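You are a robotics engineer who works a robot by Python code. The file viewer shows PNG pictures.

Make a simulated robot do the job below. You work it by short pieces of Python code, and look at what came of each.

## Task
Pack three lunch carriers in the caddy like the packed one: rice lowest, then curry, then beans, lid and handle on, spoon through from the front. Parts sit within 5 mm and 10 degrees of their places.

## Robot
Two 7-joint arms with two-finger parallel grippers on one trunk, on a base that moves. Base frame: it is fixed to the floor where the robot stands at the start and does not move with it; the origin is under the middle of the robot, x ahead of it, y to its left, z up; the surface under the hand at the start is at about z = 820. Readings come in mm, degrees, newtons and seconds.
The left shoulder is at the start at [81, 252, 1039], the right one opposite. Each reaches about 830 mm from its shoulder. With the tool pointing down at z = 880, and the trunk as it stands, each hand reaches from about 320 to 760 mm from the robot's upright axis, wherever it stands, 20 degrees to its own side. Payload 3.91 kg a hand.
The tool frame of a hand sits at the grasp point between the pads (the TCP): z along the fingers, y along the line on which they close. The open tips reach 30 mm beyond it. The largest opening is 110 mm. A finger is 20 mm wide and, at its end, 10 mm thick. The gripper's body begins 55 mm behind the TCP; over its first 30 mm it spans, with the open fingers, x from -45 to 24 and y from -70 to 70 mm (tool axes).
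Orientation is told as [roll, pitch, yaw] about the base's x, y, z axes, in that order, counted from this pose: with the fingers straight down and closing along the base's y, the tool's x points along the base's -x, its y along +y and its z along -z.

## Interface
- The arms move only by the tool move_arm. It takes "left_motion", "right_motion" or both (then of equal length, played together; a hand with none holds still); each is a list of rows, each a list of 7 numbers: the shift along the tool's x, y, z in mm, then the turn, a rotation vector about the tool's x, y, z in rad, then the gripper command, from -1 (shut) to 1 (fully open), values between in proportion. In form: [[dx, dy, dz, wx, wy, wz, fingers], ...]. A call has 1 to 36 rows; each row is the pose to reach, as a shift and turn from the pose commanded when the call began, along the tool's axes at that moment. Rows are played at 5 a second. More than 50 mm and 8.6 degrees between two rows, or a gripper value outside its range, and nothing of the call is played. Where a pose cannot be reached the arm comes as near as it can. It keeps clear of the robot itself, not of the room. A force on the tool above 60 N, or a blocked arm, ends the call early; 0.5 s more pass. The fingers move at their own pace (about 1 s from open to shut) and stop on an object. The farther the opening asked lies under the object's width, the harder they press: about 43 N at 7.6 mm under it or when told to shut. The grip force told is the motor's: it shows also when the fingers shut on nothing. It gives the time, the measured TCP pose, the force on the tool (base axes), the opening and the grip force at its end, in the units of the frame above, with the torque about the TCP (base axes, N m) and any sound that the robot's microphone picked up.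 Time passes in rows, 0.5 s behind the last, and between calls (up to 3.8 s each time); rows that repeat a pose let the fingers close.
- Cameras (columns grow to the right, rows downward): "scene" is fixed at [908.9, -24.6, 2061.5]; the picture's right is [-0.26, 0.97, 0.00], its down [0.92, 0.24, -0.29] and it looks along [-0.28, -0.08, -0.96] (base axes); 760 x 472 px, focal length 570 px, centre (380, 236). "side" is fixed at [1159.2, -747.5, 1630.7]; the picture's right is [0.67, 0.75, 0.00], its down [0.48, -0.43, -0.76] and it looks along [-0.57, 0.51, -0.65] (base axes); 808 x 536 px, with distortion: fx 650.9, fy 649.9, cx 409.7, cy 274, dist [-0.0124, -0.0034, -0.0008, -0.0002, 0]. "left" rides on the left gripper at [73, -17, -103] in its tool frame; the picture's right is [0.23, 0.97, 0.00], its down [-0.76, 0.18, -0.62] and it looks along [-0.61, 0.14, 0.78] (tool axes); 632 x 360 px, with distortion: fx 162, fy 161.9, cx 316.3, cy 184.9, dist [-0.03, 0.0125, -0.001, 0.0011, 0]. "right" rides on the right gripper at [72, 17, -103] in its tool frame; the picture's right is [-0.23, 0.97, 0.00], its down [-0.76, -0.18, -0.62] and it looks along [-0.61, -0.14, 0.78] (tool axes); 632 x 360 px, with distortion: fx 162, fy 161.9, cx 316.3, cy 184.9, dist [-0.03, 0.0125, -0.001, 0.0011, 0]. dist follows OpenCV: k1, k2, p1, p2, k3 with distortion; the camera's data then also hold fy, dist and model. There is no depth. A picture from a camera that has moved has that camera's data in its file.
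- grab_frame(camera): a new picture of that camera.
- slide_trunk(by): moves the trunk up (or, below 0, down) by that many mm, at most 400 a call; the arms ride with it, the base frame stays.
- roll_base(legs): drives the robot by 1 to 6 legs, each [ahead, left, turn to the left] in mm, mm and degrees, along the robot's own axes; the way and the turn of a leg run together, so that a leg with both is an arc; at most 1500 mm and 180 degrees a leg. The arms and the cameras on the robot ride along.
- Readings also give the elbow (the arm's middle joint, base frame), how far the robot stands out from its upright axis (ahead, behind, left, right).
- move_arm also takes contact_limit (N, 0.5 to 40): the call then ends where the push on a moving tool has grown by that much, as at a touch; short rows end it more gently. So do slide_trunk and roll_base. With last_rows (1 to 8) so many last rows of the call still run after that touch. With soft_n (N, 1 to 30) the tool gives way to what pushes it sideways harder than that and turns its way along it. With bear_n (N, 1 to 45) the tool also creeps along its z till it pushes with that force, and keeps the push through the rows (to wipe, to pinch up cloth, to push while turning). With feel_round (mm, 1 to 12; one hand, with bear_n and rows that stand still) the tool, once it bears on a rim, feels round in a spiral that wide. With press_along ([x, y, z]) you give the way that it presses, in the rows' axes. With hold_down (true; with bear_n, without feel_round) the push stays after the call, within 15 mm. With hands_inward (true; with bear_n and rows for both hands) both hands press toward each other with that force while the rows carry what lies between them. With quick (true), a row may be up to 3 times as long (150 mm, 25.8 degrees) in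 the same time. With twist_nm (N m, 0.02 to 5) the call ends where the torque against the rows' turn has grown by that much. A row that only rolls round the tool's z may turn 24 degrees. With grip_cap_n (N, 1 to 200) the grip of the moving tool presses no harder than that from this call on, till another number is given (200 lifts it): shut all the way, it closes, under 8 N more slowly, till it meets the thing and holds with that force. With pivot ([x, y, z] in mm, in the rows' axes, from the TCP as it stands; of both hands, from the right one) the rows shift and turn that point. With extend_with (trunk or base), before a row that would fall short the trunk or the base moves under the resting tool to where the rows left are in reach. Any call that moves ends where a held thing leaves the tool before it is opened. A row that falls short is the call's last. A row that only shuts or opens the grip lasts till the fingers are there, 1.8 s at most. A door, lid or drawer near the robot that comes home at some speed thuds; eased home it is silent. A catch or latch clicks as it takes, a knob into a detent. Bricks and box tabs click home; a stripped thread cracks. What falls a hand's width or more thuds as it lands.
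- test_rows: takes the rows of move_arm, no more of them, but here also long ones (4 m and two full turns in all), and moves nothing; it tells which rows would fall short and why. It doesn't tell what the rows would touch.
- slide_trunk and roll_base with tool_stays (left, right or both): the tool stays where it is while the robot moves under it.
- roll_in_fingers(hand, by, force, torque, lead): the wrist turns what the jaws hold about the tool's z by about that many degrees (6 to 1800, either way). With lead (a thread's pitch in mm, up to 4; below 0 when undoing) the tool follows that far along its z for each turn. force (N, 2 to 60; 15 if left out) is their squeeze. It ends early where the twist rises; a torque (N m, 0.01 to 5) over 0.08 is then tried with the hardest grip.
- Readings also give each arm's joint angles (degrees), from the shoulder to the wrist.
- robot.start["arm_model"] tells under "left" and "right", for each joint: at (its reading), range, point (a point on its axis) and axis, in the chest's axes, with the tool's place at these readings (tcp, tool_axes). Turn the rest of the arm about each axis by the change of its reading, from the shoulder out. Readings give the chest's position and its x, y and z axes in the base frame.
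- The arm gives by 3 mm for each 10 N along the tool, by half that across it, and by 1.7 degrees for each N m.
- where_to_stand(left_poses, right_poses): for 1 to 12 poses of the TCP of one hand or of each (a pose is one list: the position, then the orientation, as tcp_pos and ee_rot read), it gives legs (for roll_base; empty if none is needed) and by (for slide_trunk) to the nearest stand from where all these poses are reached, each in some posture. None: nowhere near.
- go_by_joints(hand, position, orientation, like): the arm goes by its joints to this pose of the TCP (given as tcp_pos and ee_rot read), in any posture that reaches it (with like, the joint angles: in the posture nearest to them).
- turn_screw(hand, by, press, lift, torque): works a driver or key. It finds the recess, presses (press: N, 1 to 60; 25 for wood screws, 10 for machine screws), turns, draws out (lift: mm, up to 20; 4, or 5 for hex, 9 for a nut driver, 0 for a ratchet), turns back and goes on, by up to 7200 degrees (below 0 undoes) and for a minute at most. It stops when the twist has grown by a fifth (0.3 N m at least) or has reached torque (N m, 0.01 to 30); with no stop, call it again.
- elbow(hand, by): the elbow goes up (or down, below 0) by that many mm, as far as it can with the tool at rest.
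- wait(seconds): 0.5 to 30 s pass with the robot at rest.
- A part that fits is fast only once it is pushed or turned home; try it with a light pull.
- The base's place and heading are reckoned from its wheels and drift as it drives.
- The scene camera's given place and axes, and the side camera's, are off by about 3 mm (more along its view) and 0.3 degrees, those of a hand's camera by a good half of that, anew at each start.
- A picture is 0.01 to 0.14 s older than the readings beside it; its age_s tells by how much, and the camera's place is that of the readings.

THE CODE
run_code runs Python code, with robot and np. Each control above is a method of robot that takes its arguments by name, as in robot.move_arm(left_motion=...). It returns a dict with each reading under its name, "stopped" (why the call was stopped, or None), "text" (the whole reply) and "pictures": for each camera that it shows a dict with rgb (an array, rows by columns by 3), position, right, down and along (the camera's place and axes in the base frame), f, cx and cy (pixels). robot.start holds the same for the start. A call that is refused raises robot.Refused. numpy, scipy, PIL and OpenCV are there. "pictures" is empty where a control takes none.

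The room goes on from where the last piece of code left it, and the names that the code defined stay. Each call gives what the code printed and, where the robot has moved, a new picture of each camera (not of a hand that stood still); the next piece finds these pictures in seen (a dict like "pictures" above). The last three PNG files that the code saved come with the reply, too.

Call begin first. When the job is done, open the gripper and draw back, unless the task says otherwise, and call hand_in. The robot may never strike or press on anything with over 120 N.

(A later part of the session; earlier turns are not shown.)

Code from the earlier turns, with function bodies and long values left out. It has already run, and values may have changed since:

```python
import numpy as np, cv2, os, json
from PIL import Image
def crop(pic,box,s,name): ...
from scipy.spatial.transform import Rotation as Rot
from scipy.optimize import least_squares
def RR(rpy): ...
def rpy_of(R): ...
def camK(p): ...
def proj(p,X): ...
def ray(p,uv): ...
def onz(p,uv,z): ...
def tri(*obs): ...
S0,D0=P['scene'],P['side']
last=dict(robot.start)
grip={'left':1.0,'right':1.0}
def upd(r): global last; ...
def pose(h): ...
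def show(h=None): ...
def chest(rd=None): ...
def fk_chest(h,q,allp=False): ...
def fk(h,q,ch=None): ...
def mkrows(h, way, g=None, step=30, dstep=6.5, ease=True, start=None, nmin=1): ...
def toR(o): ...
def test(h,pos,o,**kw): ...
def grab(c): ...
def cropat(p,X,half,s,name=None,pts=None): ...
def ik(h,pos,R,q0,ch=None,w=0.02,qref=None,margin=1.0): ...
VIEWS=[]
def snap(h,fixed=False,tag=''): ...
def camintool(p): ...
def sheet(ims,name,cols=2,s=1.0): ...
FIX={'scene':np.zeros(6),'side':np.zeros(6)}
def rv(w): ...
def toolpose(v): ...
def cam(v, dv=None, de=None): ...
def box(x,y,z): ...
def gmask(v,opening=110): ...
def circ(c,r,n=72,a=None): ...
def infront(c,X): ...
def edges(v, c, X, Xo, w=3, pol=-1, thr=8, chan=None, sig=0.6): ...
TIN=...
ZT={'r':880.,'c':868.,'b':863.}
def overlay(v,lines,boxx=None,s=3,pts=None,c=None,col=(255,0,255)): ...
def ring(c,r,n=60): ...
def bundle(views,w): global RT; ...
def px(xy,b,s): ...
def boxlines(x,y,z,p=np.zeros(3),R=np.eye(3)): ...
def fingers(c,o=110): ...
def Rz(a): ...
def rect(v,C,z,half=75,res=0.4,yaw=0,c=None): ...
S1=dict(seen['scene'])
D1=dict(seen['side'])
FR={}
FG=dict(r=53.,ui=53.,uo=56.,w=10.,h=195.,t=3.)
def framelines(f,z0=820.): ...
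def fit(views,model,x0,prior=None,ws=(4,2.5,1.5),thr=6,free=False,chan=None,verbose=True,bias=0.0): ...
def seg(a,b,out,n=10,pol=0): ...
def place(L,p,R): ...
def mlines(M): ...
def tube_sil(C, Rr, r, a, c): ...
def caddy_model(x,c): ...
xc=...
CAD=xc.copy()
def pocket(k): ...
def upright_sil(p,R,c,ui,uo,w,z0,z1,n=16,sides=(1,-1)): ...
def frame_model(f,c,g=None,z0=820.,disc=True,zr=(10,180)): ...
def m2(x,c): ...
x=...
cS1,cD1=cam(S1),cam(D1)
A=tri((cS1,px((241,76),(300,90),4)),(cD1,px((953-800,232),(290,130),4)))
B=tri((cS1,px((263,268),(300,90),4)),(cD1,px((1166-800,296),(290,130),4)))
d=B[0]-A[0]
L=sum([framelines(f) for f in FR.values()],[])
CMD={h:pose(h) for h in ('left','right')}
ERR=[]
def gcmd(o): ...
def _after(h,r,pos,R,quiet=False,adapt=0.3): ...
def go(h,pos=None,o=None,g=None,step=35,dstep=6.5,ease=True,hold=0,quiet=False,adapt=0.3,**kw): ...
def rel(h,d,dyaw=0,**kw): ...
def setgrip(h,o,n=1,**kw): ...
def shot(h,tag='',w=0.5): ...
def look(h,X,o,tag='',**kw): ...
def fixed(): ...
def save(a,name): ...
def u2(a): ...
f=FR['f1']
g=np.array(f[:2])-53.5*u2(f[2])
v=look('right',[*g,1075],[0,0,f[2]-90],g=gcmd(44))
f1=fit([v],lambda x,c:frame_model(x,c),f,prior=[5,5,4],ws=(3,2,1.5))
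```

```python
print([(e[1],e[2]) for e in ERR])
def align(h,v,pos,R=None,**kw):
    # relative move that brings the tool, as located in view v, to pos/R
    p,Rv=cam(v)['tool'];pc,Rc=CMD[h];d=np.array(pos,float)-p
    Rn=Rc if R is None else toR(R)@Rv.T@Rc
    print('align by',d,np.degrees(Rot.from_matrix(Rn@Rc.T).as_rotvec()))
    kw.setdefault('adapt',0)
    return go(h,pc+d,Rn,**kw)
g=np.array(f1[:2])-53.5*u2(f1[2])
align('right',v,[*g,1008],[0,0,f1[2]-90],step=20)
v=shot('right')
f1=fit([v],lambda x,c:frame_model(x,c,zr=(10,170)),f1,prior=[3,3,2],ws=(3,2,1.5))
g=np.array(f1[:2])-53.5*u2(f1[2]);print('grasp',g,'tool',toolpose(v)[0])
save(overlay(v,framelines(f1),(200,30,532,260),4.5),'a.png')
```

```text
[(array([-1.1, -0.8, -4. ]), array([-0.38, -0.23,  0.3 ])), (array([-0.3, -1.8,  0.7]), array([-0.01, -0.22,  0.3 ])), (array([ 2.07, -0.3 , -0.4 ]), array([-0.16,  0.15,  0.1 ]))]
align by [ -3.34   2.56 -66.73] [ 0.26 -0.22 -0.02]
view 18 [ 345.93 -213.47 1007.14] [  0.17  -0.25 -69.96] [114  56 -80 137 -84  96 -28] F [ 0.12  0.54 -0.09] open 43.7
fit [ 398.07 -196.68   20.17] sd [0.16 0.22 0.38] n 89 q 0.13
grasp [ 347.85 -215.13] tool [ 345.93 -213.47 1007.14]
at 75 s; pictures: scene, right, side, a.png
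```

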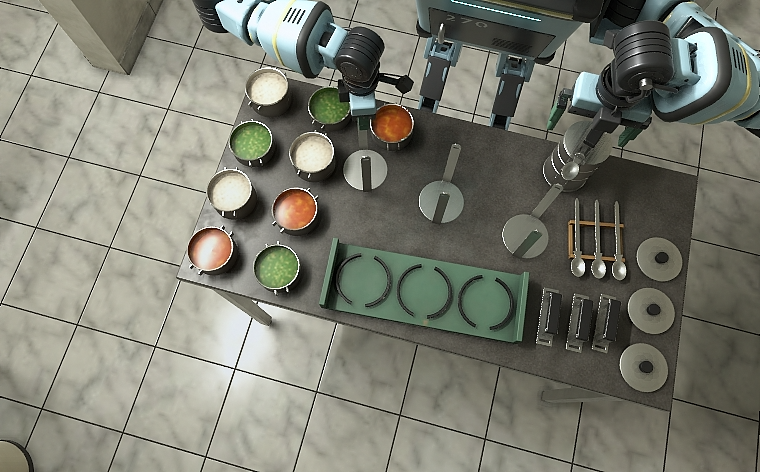

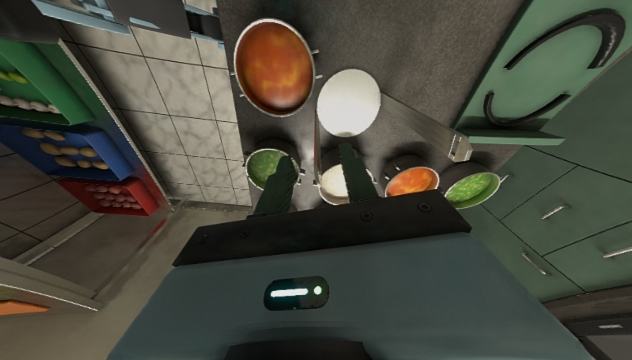

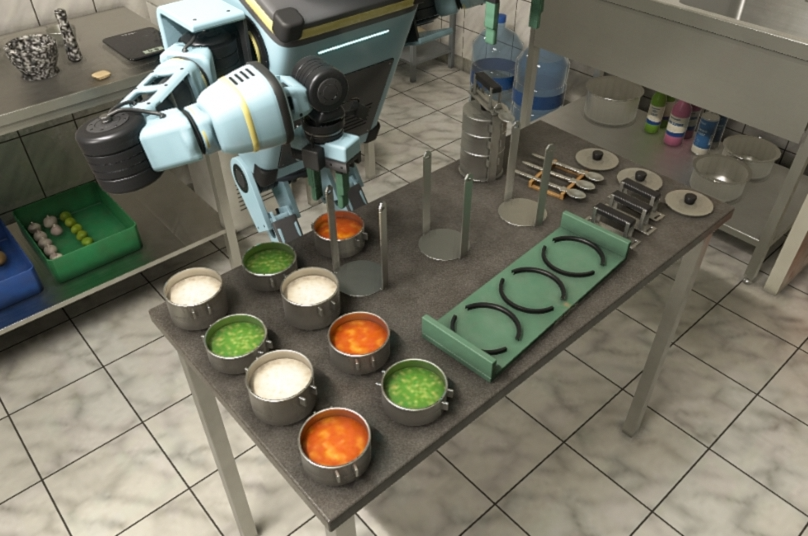

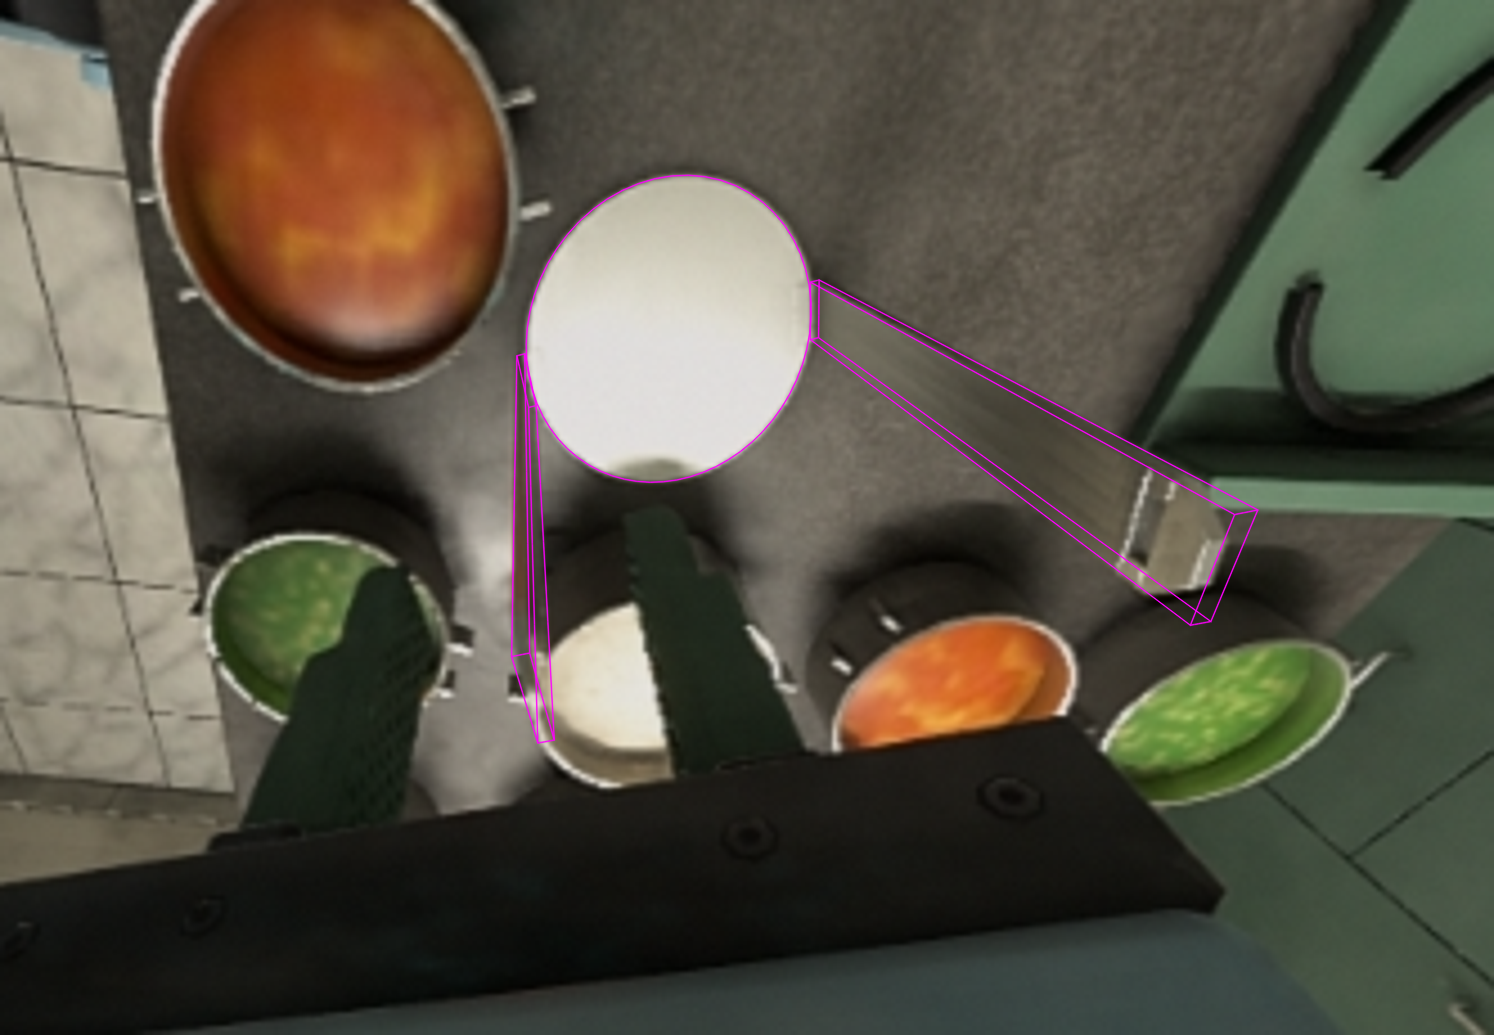

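```python
align('right',v,[*g,1003],[0,0,f1[2]-90])
setgrip('right',14);setgrip('right',0,2);show('right')
rel('right',[0,0,45],step=12)
v=shot('right');show('right')
def pose6(x): return np.array(x[:3]),Rot.from_euler('xyz',x[3:6],degrees=True).as_matrix()
def frame6(x,c,zr=(10,150)):
    p,R=pose6(x);L=[]
    for a0 in (0,180):
        a=np.radians(a0+np.linspace(18,162,20));C=[0,0,FG['t']]
        L.append((circ(C,FG['r'],a=a),circ(C,FG['r']+1,a=a),0))
    return place(L,p,R)+upright_sil(p,R,c,FG['ui'],FG['uo'],FG['w'],*zr)
def frame6lines(x):
    p,R=pose6(x);return [p+(L-[0,0,820])@R.T for L in framelines([0,0,0])]
x=fit([v],frame6,[f1[0],f1[1],865,0,0,f1[2]],prior=[3,3,1.5,1.5,1.5,1],ws=(4,2.5,1.5))
save(overlay(v,frame6lines(x),(200,30,532,260),4.5),'a.png')
```

```text
align by [ 1.92 -1.66 -4.14] [0.17 0.24 0.13]
right pos [ 347.8 -214.3 1003.2] rot [  0.1   0.2 -69.8] F [0.3 0.  0.2] T [-0.03, 0.05, 0.0] open 2.9 gf 42.8 q [113, 56, -81, 137, -85, 96, -29]
view 19 [ 349.11 -216.17 1048.75] [  0.12   0.24 -69.85] [118  55 -76 134 -77 100 -29] F [-0.16  0.01 -1.47] open 2.9
right pos [ 348.2 -214.8 1048.3] rot [  0.1   0.2 -69.9] F [ 0.6 -0.8 -0.6] T [-0.02, 0.08, -0.01] open 2.9 gf 43.5 q [118, 55, -76, 134, -77, 100, -29]
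fit [ 400.12 -197.54  865.98   -0.37   -0.2    19.17] sd [0.28 0.23 0.85 0.25 0.19 0.71] n 77 q 0.15
at 79 s; pictures: scene, right, side, a.png
```

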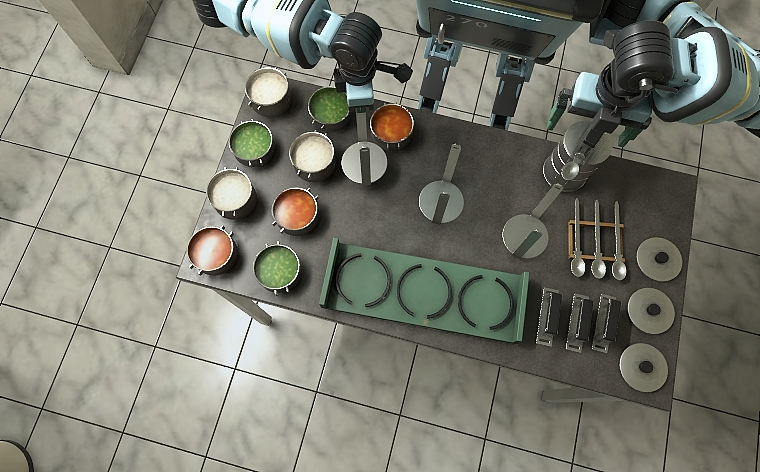

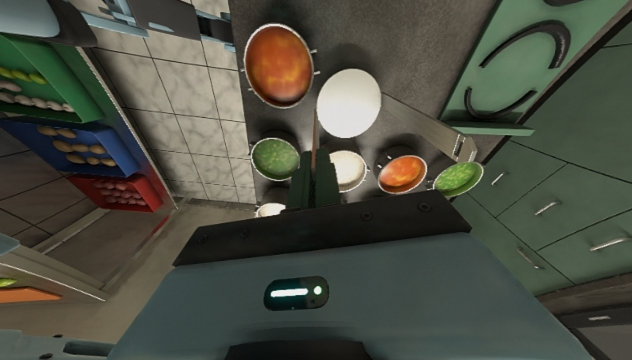

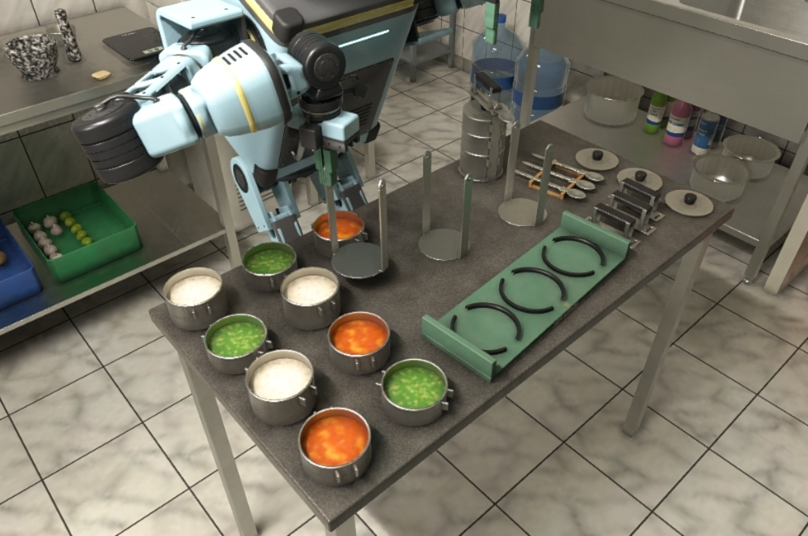

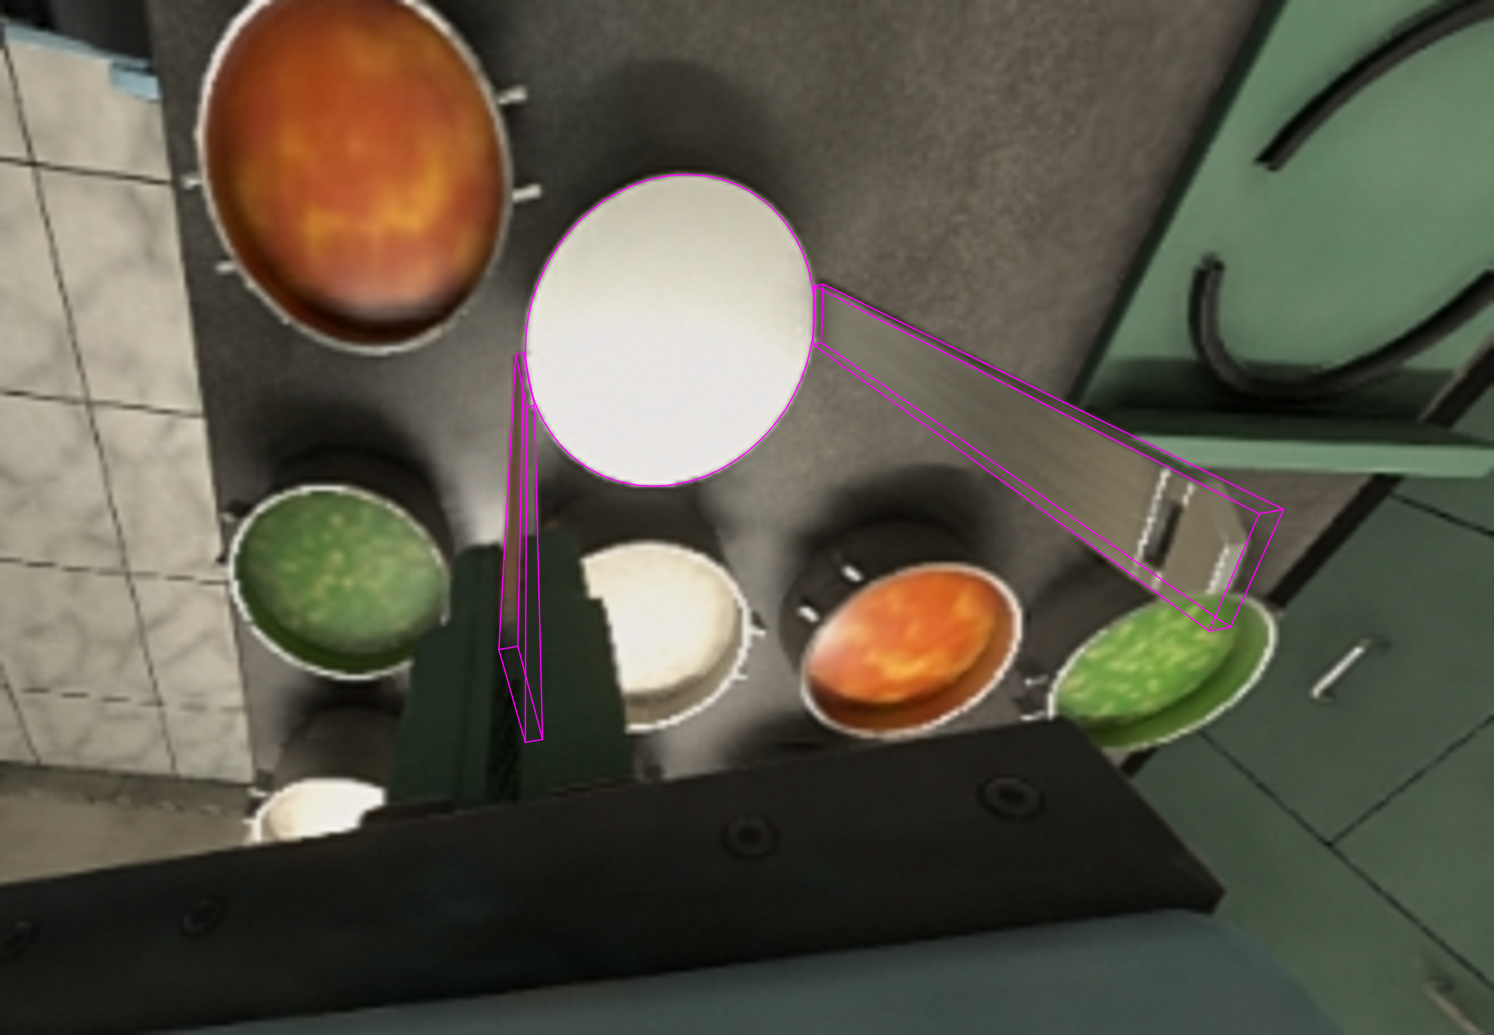

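```python
def inhand(v,x):
    p,R=cam(v)['tool'];po,Ro=pose6(x);return R.T@(po-p),R.T@Ro
def toolfor(H,po,Ro):
    R=Ro@H[1].T;return np.array(po,float)-R@H[0],R
def objin(v,H):
    p,R=cam(v)['tool'];return np.r_[p+R@H[0],Rot.from_matrix(R@H[1]).as_euler('xyz',degrees=True)]
TABLE_TINS=set(TIN)
def static_model(x,c):
    L=caddy_model(CAD,c)
    for k in TABLE_TINS:
        C=[*TIN[k],ZT[k[0]]]
        if np.linalg.norm(c['position']-C)<420: L.append((circ(C,50.3),circ(C,51.3),-1))
    return L
def locate(v,ws=(3,2,1.3)):
    v['dv']=np.zeros(6)
    fit([v],static_model,[0.],prior=[1],ws=ws,free=True,verbose=False,thr=8)
    print('located dv',v['dv'],'n',fit.n,'q %.2f'%fit.q)
H=inhand(v,x);print(H[0])
rel('right',[0,0,30],step=15)
p,R=toolfor(H,[*pocket(1),895],Rz(CAD[2]));go('right',p,R,step=25)
p,R=toolfor(H,[*pocket(1),852],Rz(CAD[2]));go('right',p,R,step=15)
v=shot('right');locate(v)
x=fit([v],frame6,objin(v,H),prior=[2,2,1,1,1,1],ws=(3,2,1.5));print(pocket(1))
save(overlay(v,frame6lines(x)+mlines(caddy_model(CAD,cam(v))),(200,0,532,230),4.5),'a.png')
```

```text
[ -0.86  53.94 182.87]
view 20 [ 607.01 -136.18 1034.43] [ -0.14   0.73 -84.6 ] [119  21 -84  68 -89  98 -48] F [ 0.4  -0.06 -1.27] open 2.9
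located dv [ 0.31 -1.28 -0.4  -0.12 -0.04 -0.01] n 137 q 0.25
fit [ 660.63 -131.2   851.21    0.09   -0.12    5.02] sd [0.26 0.23 0.72 0.22 0.2  0.58] n 89 q 0.13
[ 658.03 -129.16]
at 86 s; pictures: scene, right, side, a.png
```

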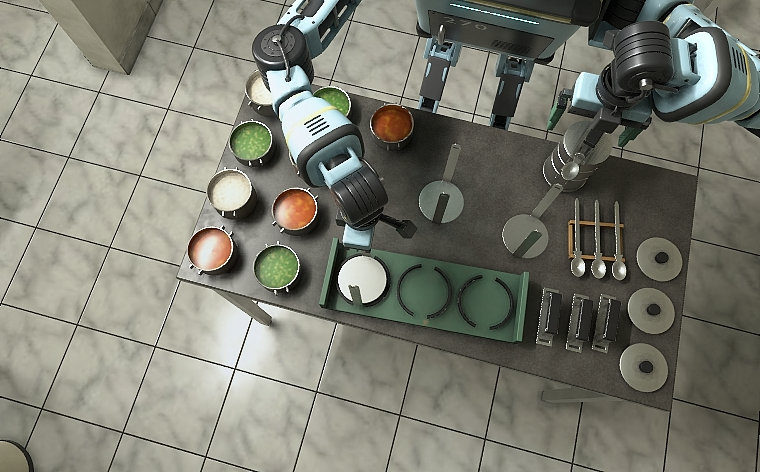

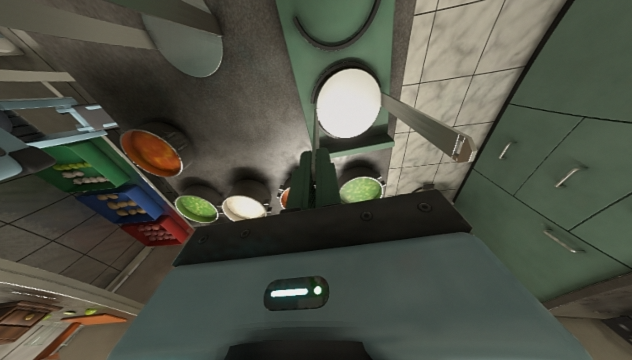

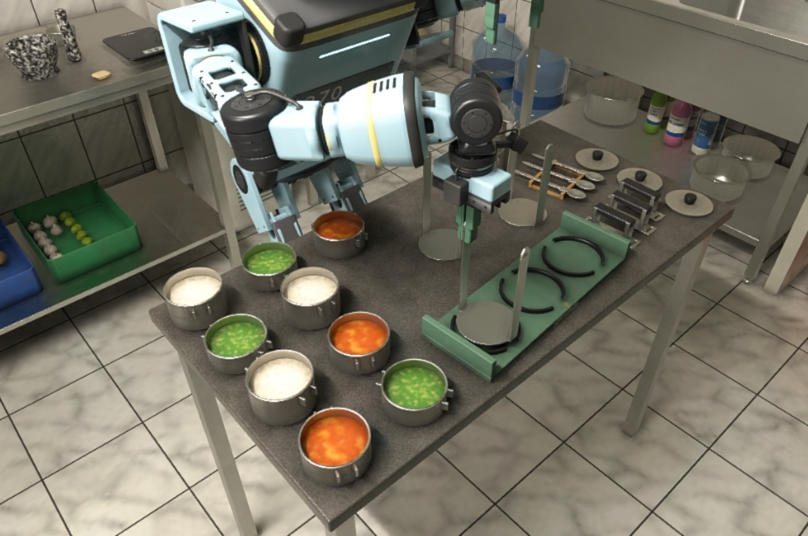

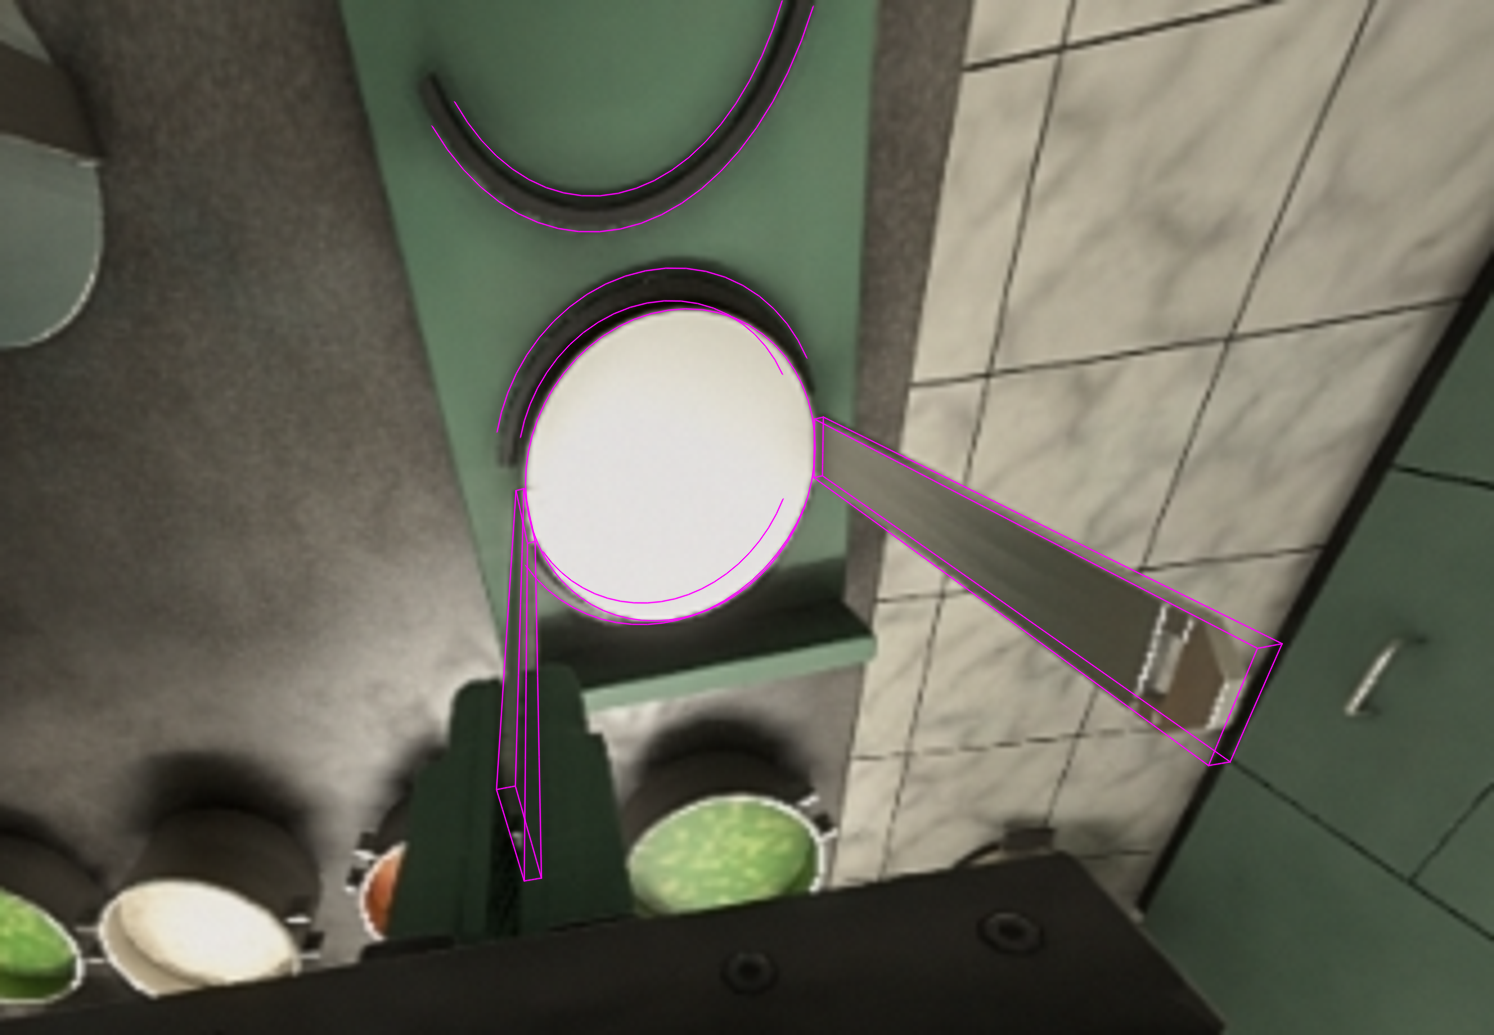

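```python
rel('right',[*(pocket(1)-x[:2]),-6],dyaw=0)
v=shot('right');locate(v)
x=fit([v],frame6,objin(v,H),prior=[2,2,1,1,1,1],ws=(3,2,1.5));d=pocket(1)-x[:2];print('off',d)
if np.linalg.norm(d)>0.6: rel('right',[*d,0])
z0=CMD['right'][0][2]
r=rel('right',[0,0,-17],step=2,ease=False,contact_limit=3);show('right');print(r['text'])
v=shot('right');locate(v)
x=fit([v],frame6,objin(v,H),prior=[2,2,1,1,1,1],ws=(3,2,1.5));print('off',pocket(1)-x[:2])
save(overlay(v,[],(250,40,450,190),7),'a.png')
```

```text
view 21 [ 605.28 -134.93 1027.52] [ -0.16   0.74 -84.59] [119  21 -84  69 -89  98 -47] F [ 0.02  0.22 -1.24] open 2.9
located dv [-0.42 -0.72 -0.54 -0.07  0.02 -0.02] n 165 q 0.28
fit [ 657.91 -129.33  843.96    0.02   -0.03    4.76] sd [0.26 0.22 0.71 0.22 0.19 0.57] n 90 q 0.12
off [0.12 0.16]
!! right stopped: stopped in row 8 (right hand): the force on the tool changed by as much as was asked; the commanded pose now lies on the row's line, as far along as the tool got at [ 603.  -133.2 1016.5] err [0.43 0.08 4.96] ang 0.1
right pos [ 603.  -133.2 1016.5] rot [  0.    0.6 -84.6] F [-0.4 -0.9 -0.1] T [-0.14, -0.03, -0.04] open 2.9 gf 43.4 q [118, 21, -84, 70, -90, 97, -46]
STOPPED stopped in row 8 (right hand): the force on the tool changed by as much as was asked; the commanded pose now lies on the row's line, as far along as the tool got
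t: 88.9
left_tcp_pos: [385.3, 197.4, 1212.7]
left_ee_rot: [-0.1, 0.1, 0.0]
left_ft_force: [0.2, 0.0, 0.0]
left_ft_torque: [0.03, 0.02, 0.02]
left_opening: 110.0
left_grasp_force: 0.0
left_joint angles: [137.0, 42.7, -69.9, 110.6, 119.8, -115.1, 77.6]
left_elbow: [300.4, 455.9, 1258.8]
right_tcp_pos: [603.0, -133.2, 1016.5]
right_ee_rot: [0.0, 0.6, -84.6]
right_ft_force: [-0.4, -0.9, -0.1]
right_ft_torque: [-0.14, -0.03, -0.04]
right_opening: 2.9
right_grasp_force: 43.4
right_joint angles: [117.8, 21.4, -84.3, 70.3, -89.7, 96.7, -46.2]
right_elbow: [379.3, -345.1, 1167.5]
right joints allow a turn about the tool's z of: [210.0, -120.0]
trunk travel left (down, up): [-415.0, 100.0]
robot x, y, heading: [-0.5, -1.0, 0.1]
stands out: [661.0, 285.0, 530.0, 417.0]
chest position: [42.9, -0.2, 1161.4]
chest axes: [[0.9044, 0.0, -0.4267], [0.0, 1.0, 0.0], [0.4267, 0.0, 0.9044]]
stopped in row 8 (right hand): the force on the tool changed by as much as was asked; the commanded pose now lies on the row's line, as far along as the tool got
view 22 [ 603.28 -133.76 1016.86] [  0.03   0.53 -84.62] [118  21 -84  70 -90  97 -46] F [-0.59 -0.85  0.21] open 2.9
located dv [ 0.04 -0.86  0.02 -0.13  0.02 -0.04] n 163 q 0.23
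fit [ 657.37 -129.53  834.18   -0.43   -0.37    4.74] sd [0.27 0.23 0.73 0.22 0.19 0.62] n 88 q 0.14
off [0.67 0.37]
at 89 s; pictures: scene, right, side, a.png
```

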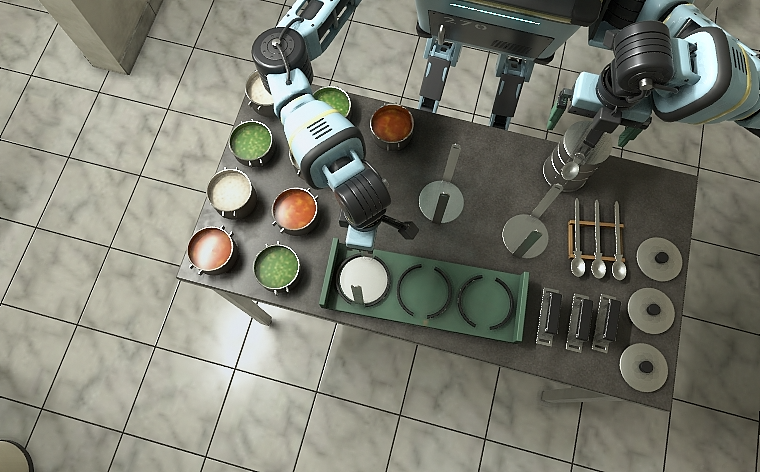

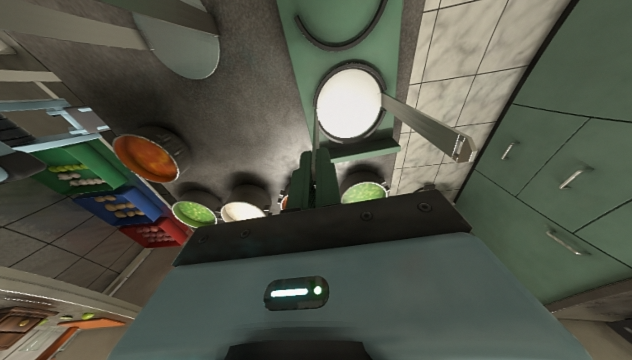

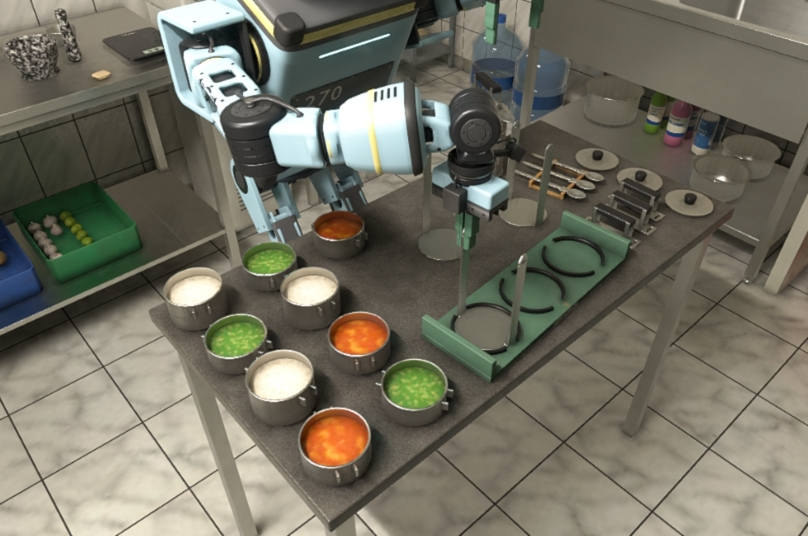

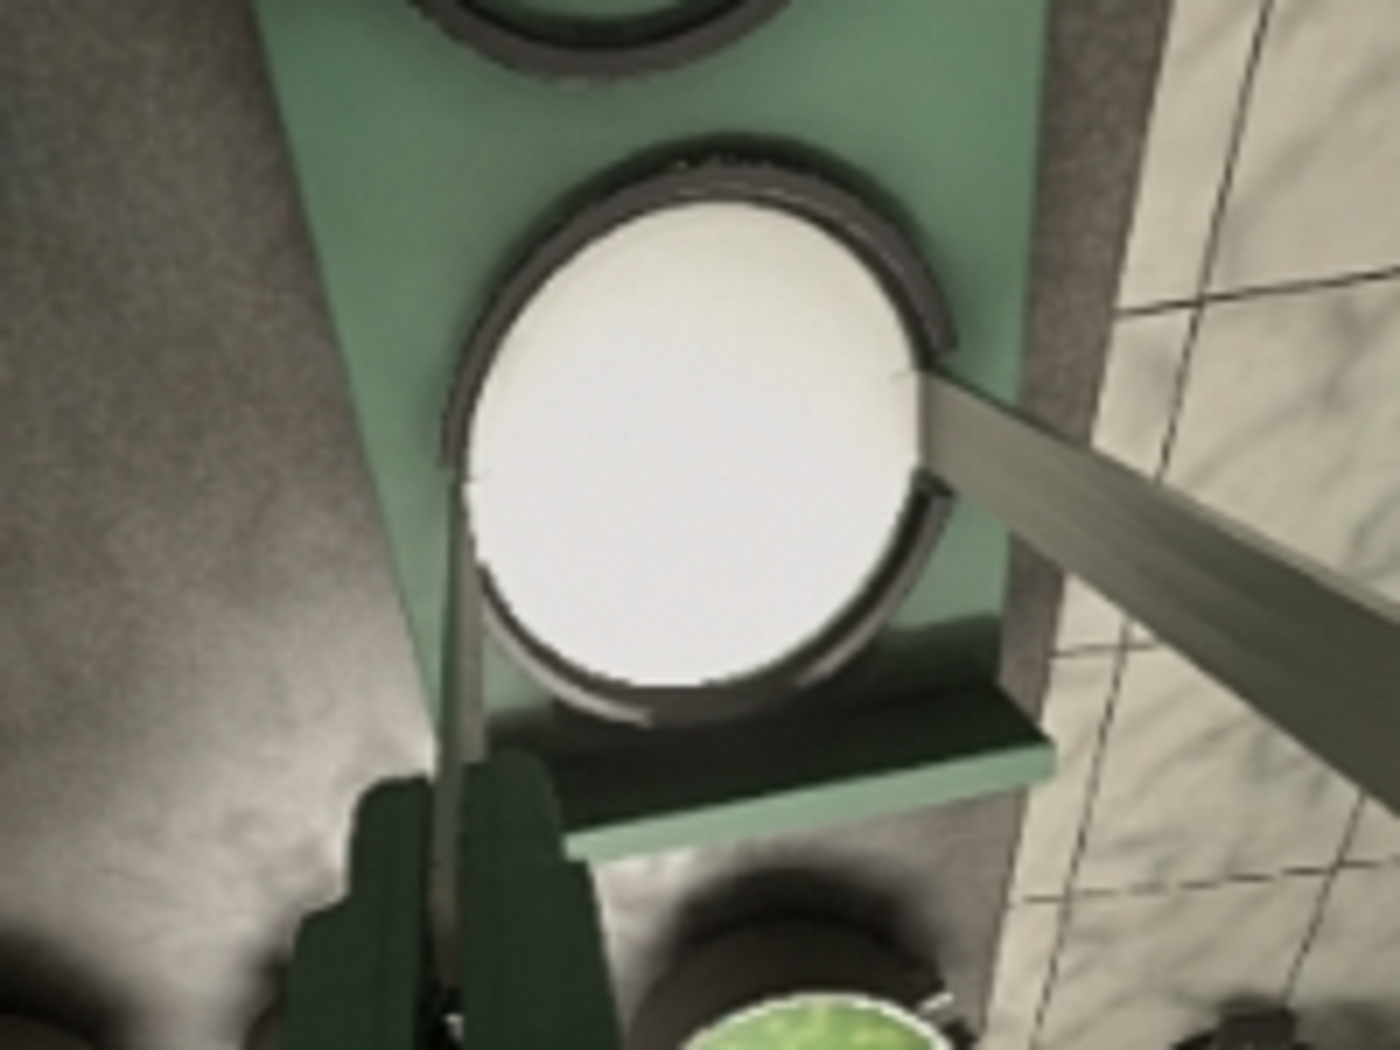

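```python
rel('right',[0,-0.8,0])
r=rel('right',[0,0,-5],step=1,ease=False,contact_limit=4,quiet=True);show('right');print(r['stopped'])
upd(robot.wait(seconds=0.6));show('right')
setgrip('right',12);setgrip('right',40)
rel('right',[0,0,70],step=20)
v=shot('right');locate(v)
x=fit([v],frame6,[*pocket(1),832,0,0,CAD[2]],prior=[2,2,2,1,1,2],ws=(3,2,1.5));print('off',pocket(1)-x[:2])
save(overlay(v,frame6lines(x),(250,40,450,190),7),'a.png')
```

```text
right pos [ 602.7 -133.1 1016.4] rot [  0.1   0.5 -84.6] F [-0.3 -0.9  1.1] T [-0.17, -0.05, -0.04] open 2.9 gf 42.8 q [118, 21, -84, 70, -90, 97, -46]
STOPPED stopped in row 4 (right hand): the force on the tool changed by as much as was asked; the commanded pose now lies on the row's line, as far along as the tool got
stopped in row 4 (right hand): the force on the tool changed by as much as was asked; the commanded pose now lies on the row's line, as far along as the tool got
right pos [ 602.7 -133.2 1016.4] rot [  0.1   0.5 -84.6] F [ 0.3 -0.9  0.9] T [-0.18, 0.0, -0.03] open 2.9 gf 43.5 q [118, 21, -84, 70, -90, 97, -46]
view 23 [ 601.12 -135.57 1086.82] [  0.08   0.51 -84.61] [124  20 -82  67 -87 103 -47] F [ 0.24  0.31 -0.06] open 39.8
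located dv [ 0.24 -0.99 -0.46 -0.12 -0.04 -0.01] n 161 q 0.26
fit [ 657.37 -129.83  833.27   -0.53   -0.32    4.87] sd [0.34 0.29 1.19 0.28 0.21 0.86] n 91 q 0.16
off [0.66 0.67]
at 95 s; pictures: scene, right, side, a.png
```

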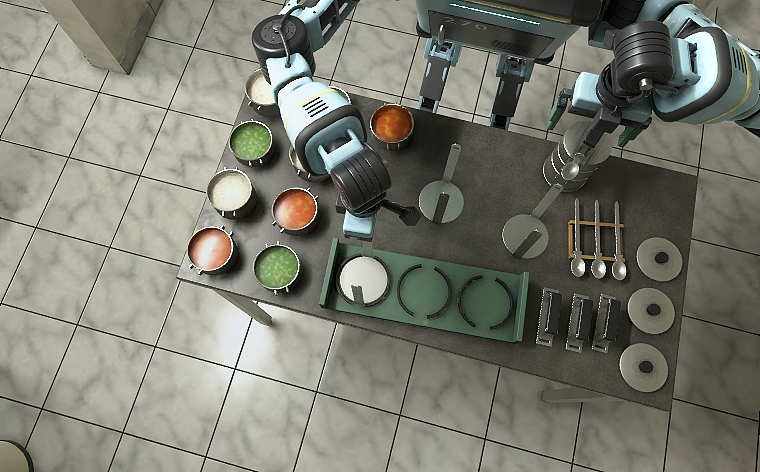

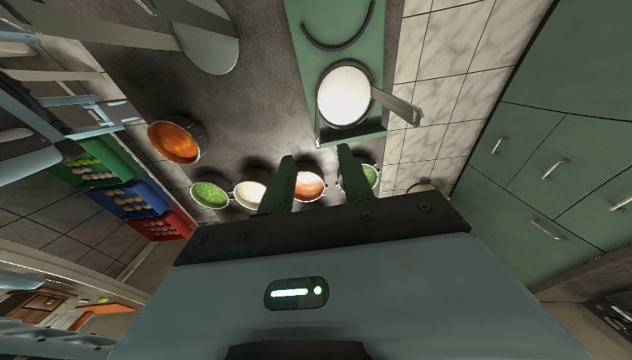

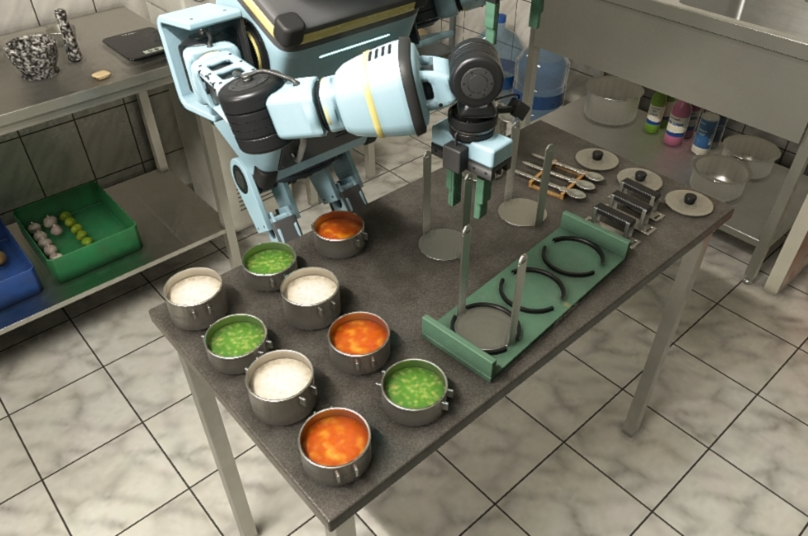

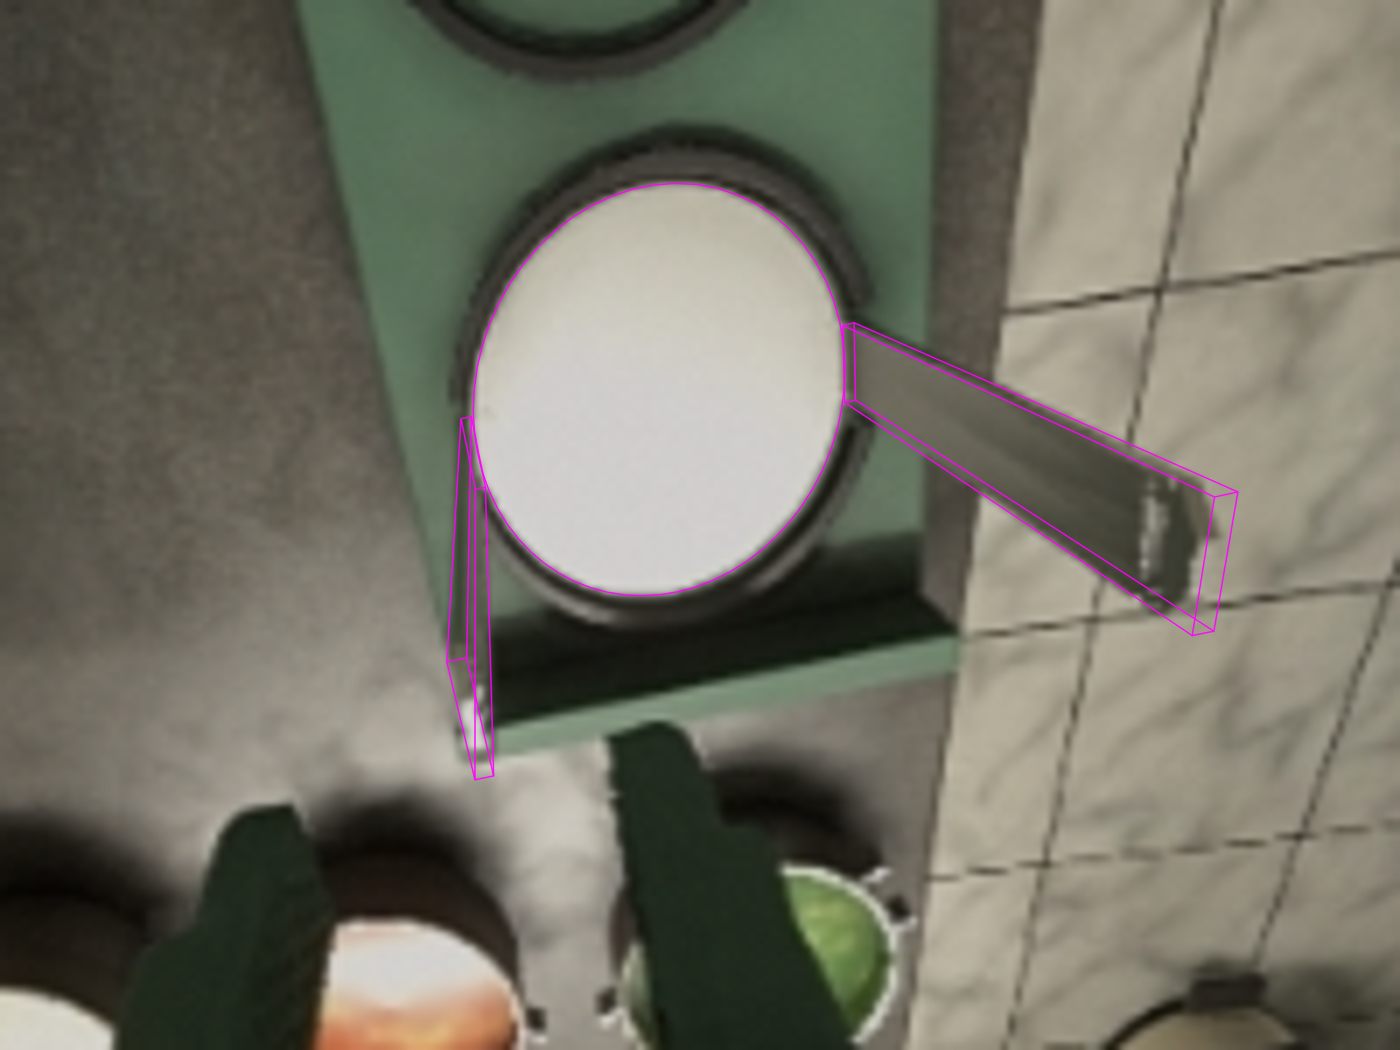

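```python
FR['f1']=[*x[:2],x[5]]
def frame_pick(h,name,yoff):
    f=FR[name];g=np.array(f[:2])-53.5*u2(f[2])
    v=look(h,[*g,1085],[0,0,f[2]+yoff],g=gcmd(44));locate(v)
    f1=fit([v],lambda x,c:frame_model(x,c),f,prior=[5,5,4],ws=(4,3,2,1.5))
    assert fit.n>55 and np.linalg.norm(f1[:2]-f[:2])<4,'frame not where expected'
    g=np.array(f1[:2])-53.5*u2(f1[2]);yaw=(f[2]+f1[2])/2
    align(h,v,[*g,1008],[0,0,yaw+yoff],step=20)
    v=shot(h)
    f1=fit([v],lambda x,c:frame_model(x,c,zr=(10,170)),f1,prior=[3,3,2],ws=(3,2,1.5));yaw=(f[2]+f1[2])/2
    g=np.array(f1[:2])-53.5*u2(yaw)
    align(h,v,[*g,1003],[0,0,yaw+yoff])
    setgrip(h,14);setgrip(h,0,2);show(h)
    rel(h,[0,0,45],step=12)
    v=shot(h)
    x=fit([v],frame6,[f1[0],f1[1],865,0,0,yaw],prior=[3,3,1.5,1.5,1.5,1],ws=(4,2.5,1.5))
    save(overlay(v,frame6lines(x),(130,30,532,260),3),'a.png')
    x[3:5]=0;x[5]=yaw
    return inhand(v,x)
def frame_hover(h,H,k):
    p,R=toolfor(H,[*pocket(k),866],Rz(CAD[2]));go(h,p,R,step=22)
    p,R=toolfor(H,[*pocket(k),850],Rz(CAD[2]));go(h,p,R,step=10)
    for i in range(3):
        v=shot(h);locate(v)
        x=fit([v],frame6,objin(v,H),prior=[2,2,1,1,1,1],ws=(3,2,1.5));d=pocket(k)-x[:2];print('off',d)
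        if i>0 and np.linalg.norm(d)<0.7: break
        rel(h,[*d,(845-x[2]) if i==0 else 0])
    save(overlay(v,frame6lines(x)+mlines(caddy_model(CAD,cam(v))),(130,0,532,230),3),'b.png')
go('right',[540,-110,1095])
H=frame_pick('right','f2',-90)
frame_hover('right',H,2)
```

```text
view 24 [ 374.2    -7.45 1084.09] [ -0.08  -0.12 -89.32] [127  15 -81 110 -75  97   6] F [0.4  0.06 0.17] open 44.0
located dv [ 1.12 -0.28 -0.78 -0.06  0.04  0.05] n 207 q 0.18
fit [429.43  -5.88   0.6 ] sd [0.34 0.28 0.49] n 66 q 0.18
align by [  0.61   1.29 -75.31] [ 0.18 -0.12 -0.19]
view 25 [ 376.4    -5.81 1007.56] [ -0.2    0.3  -89.83] [120  16 -87 113 -84  92   7] F [ 0.11 -0.27  0.18] open 44.0
fit [429.9   -6.21   0.34] sd [0.26 0.21 0.36] n 75 q 0.19
align by [ 0.   -0.78 -4.56] [-0.3  -0.21  0.23]
right pos [ 376.2   -6.7 1003. ] rot [  0.2  -0.1 -89.4] F [-0.4  0.   0.4] T [0.0, 0.05, 0.03] open 2.5 gf 42.9 q [120, 16, -88, 114, -85, 92, 7]
view 26 [ 376.1    -6.78 1048.04] [  0.17  -0.09 -89.4 ] [123  16 -84 112 -80  95   6] F [ 0.32  0.39 -1.44] open 2.5
fit [430.85  -5.8  865.28   0.44   0.7   -0.11] sd [0.29 0.26 0.87 0.28 0.19 0.63] n 76 q 0.19
view 27 [ 592.34   -2.06 1032.09] [ -0.07  -0.01 -85.28] [121   2 -87  56 -87  96 -40] F [ 0.52  0.27 -1.15] open 2.5
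located dv [ 0.39 -0.8  -0.64 -0.06 -0.04  0.05] n 135 q 0.37
fit [646.26   2.26 848.84  -0.17  -0.17   4.53] sd [0.25 0.23 0.71 0.22 0.18 0.6 ] n 87 q 0.12
off [1.26 3.17]
view 28 [ 594.85    2.37 1027.5 ] [ -0.14   0.   -85.27] [120   1 -87  55 -87  95 -41] F [-0.22 -0.05 -1.22] open 2.5
located dv [ 0.37 -1.07 -0.32 -0.09 -0.06  0.03] n 167 q 0.42
fit [648.57   6.28 844.32  -0.18  -0.09   4.67] sd [0.25 0.23 0.71 0.22 0.19 0.59] n 87 q 0.12
off [-1.05 -0.85]
view 29 [ 593.72    1.66 1028.42] [ -0.08  -0.04 -85.29] [120   1 -87  55 -87  95 -40] F [ 0.4  -0.11 -1.69] open 2.5
located dv [ 0.26 -0.64 -0.26 -0.04 -0.05  0.02] n 160 q 0.38
fit [647.52   6.   845.19  -0.17  -0.17   4.66] sd [0.25 0.23 0.71 0.2  0.18 0.54] n 89 q 0.11
off [-0.01 -0.57]
at 112 s; pictures: scene, right, side, a.png, b.png
```

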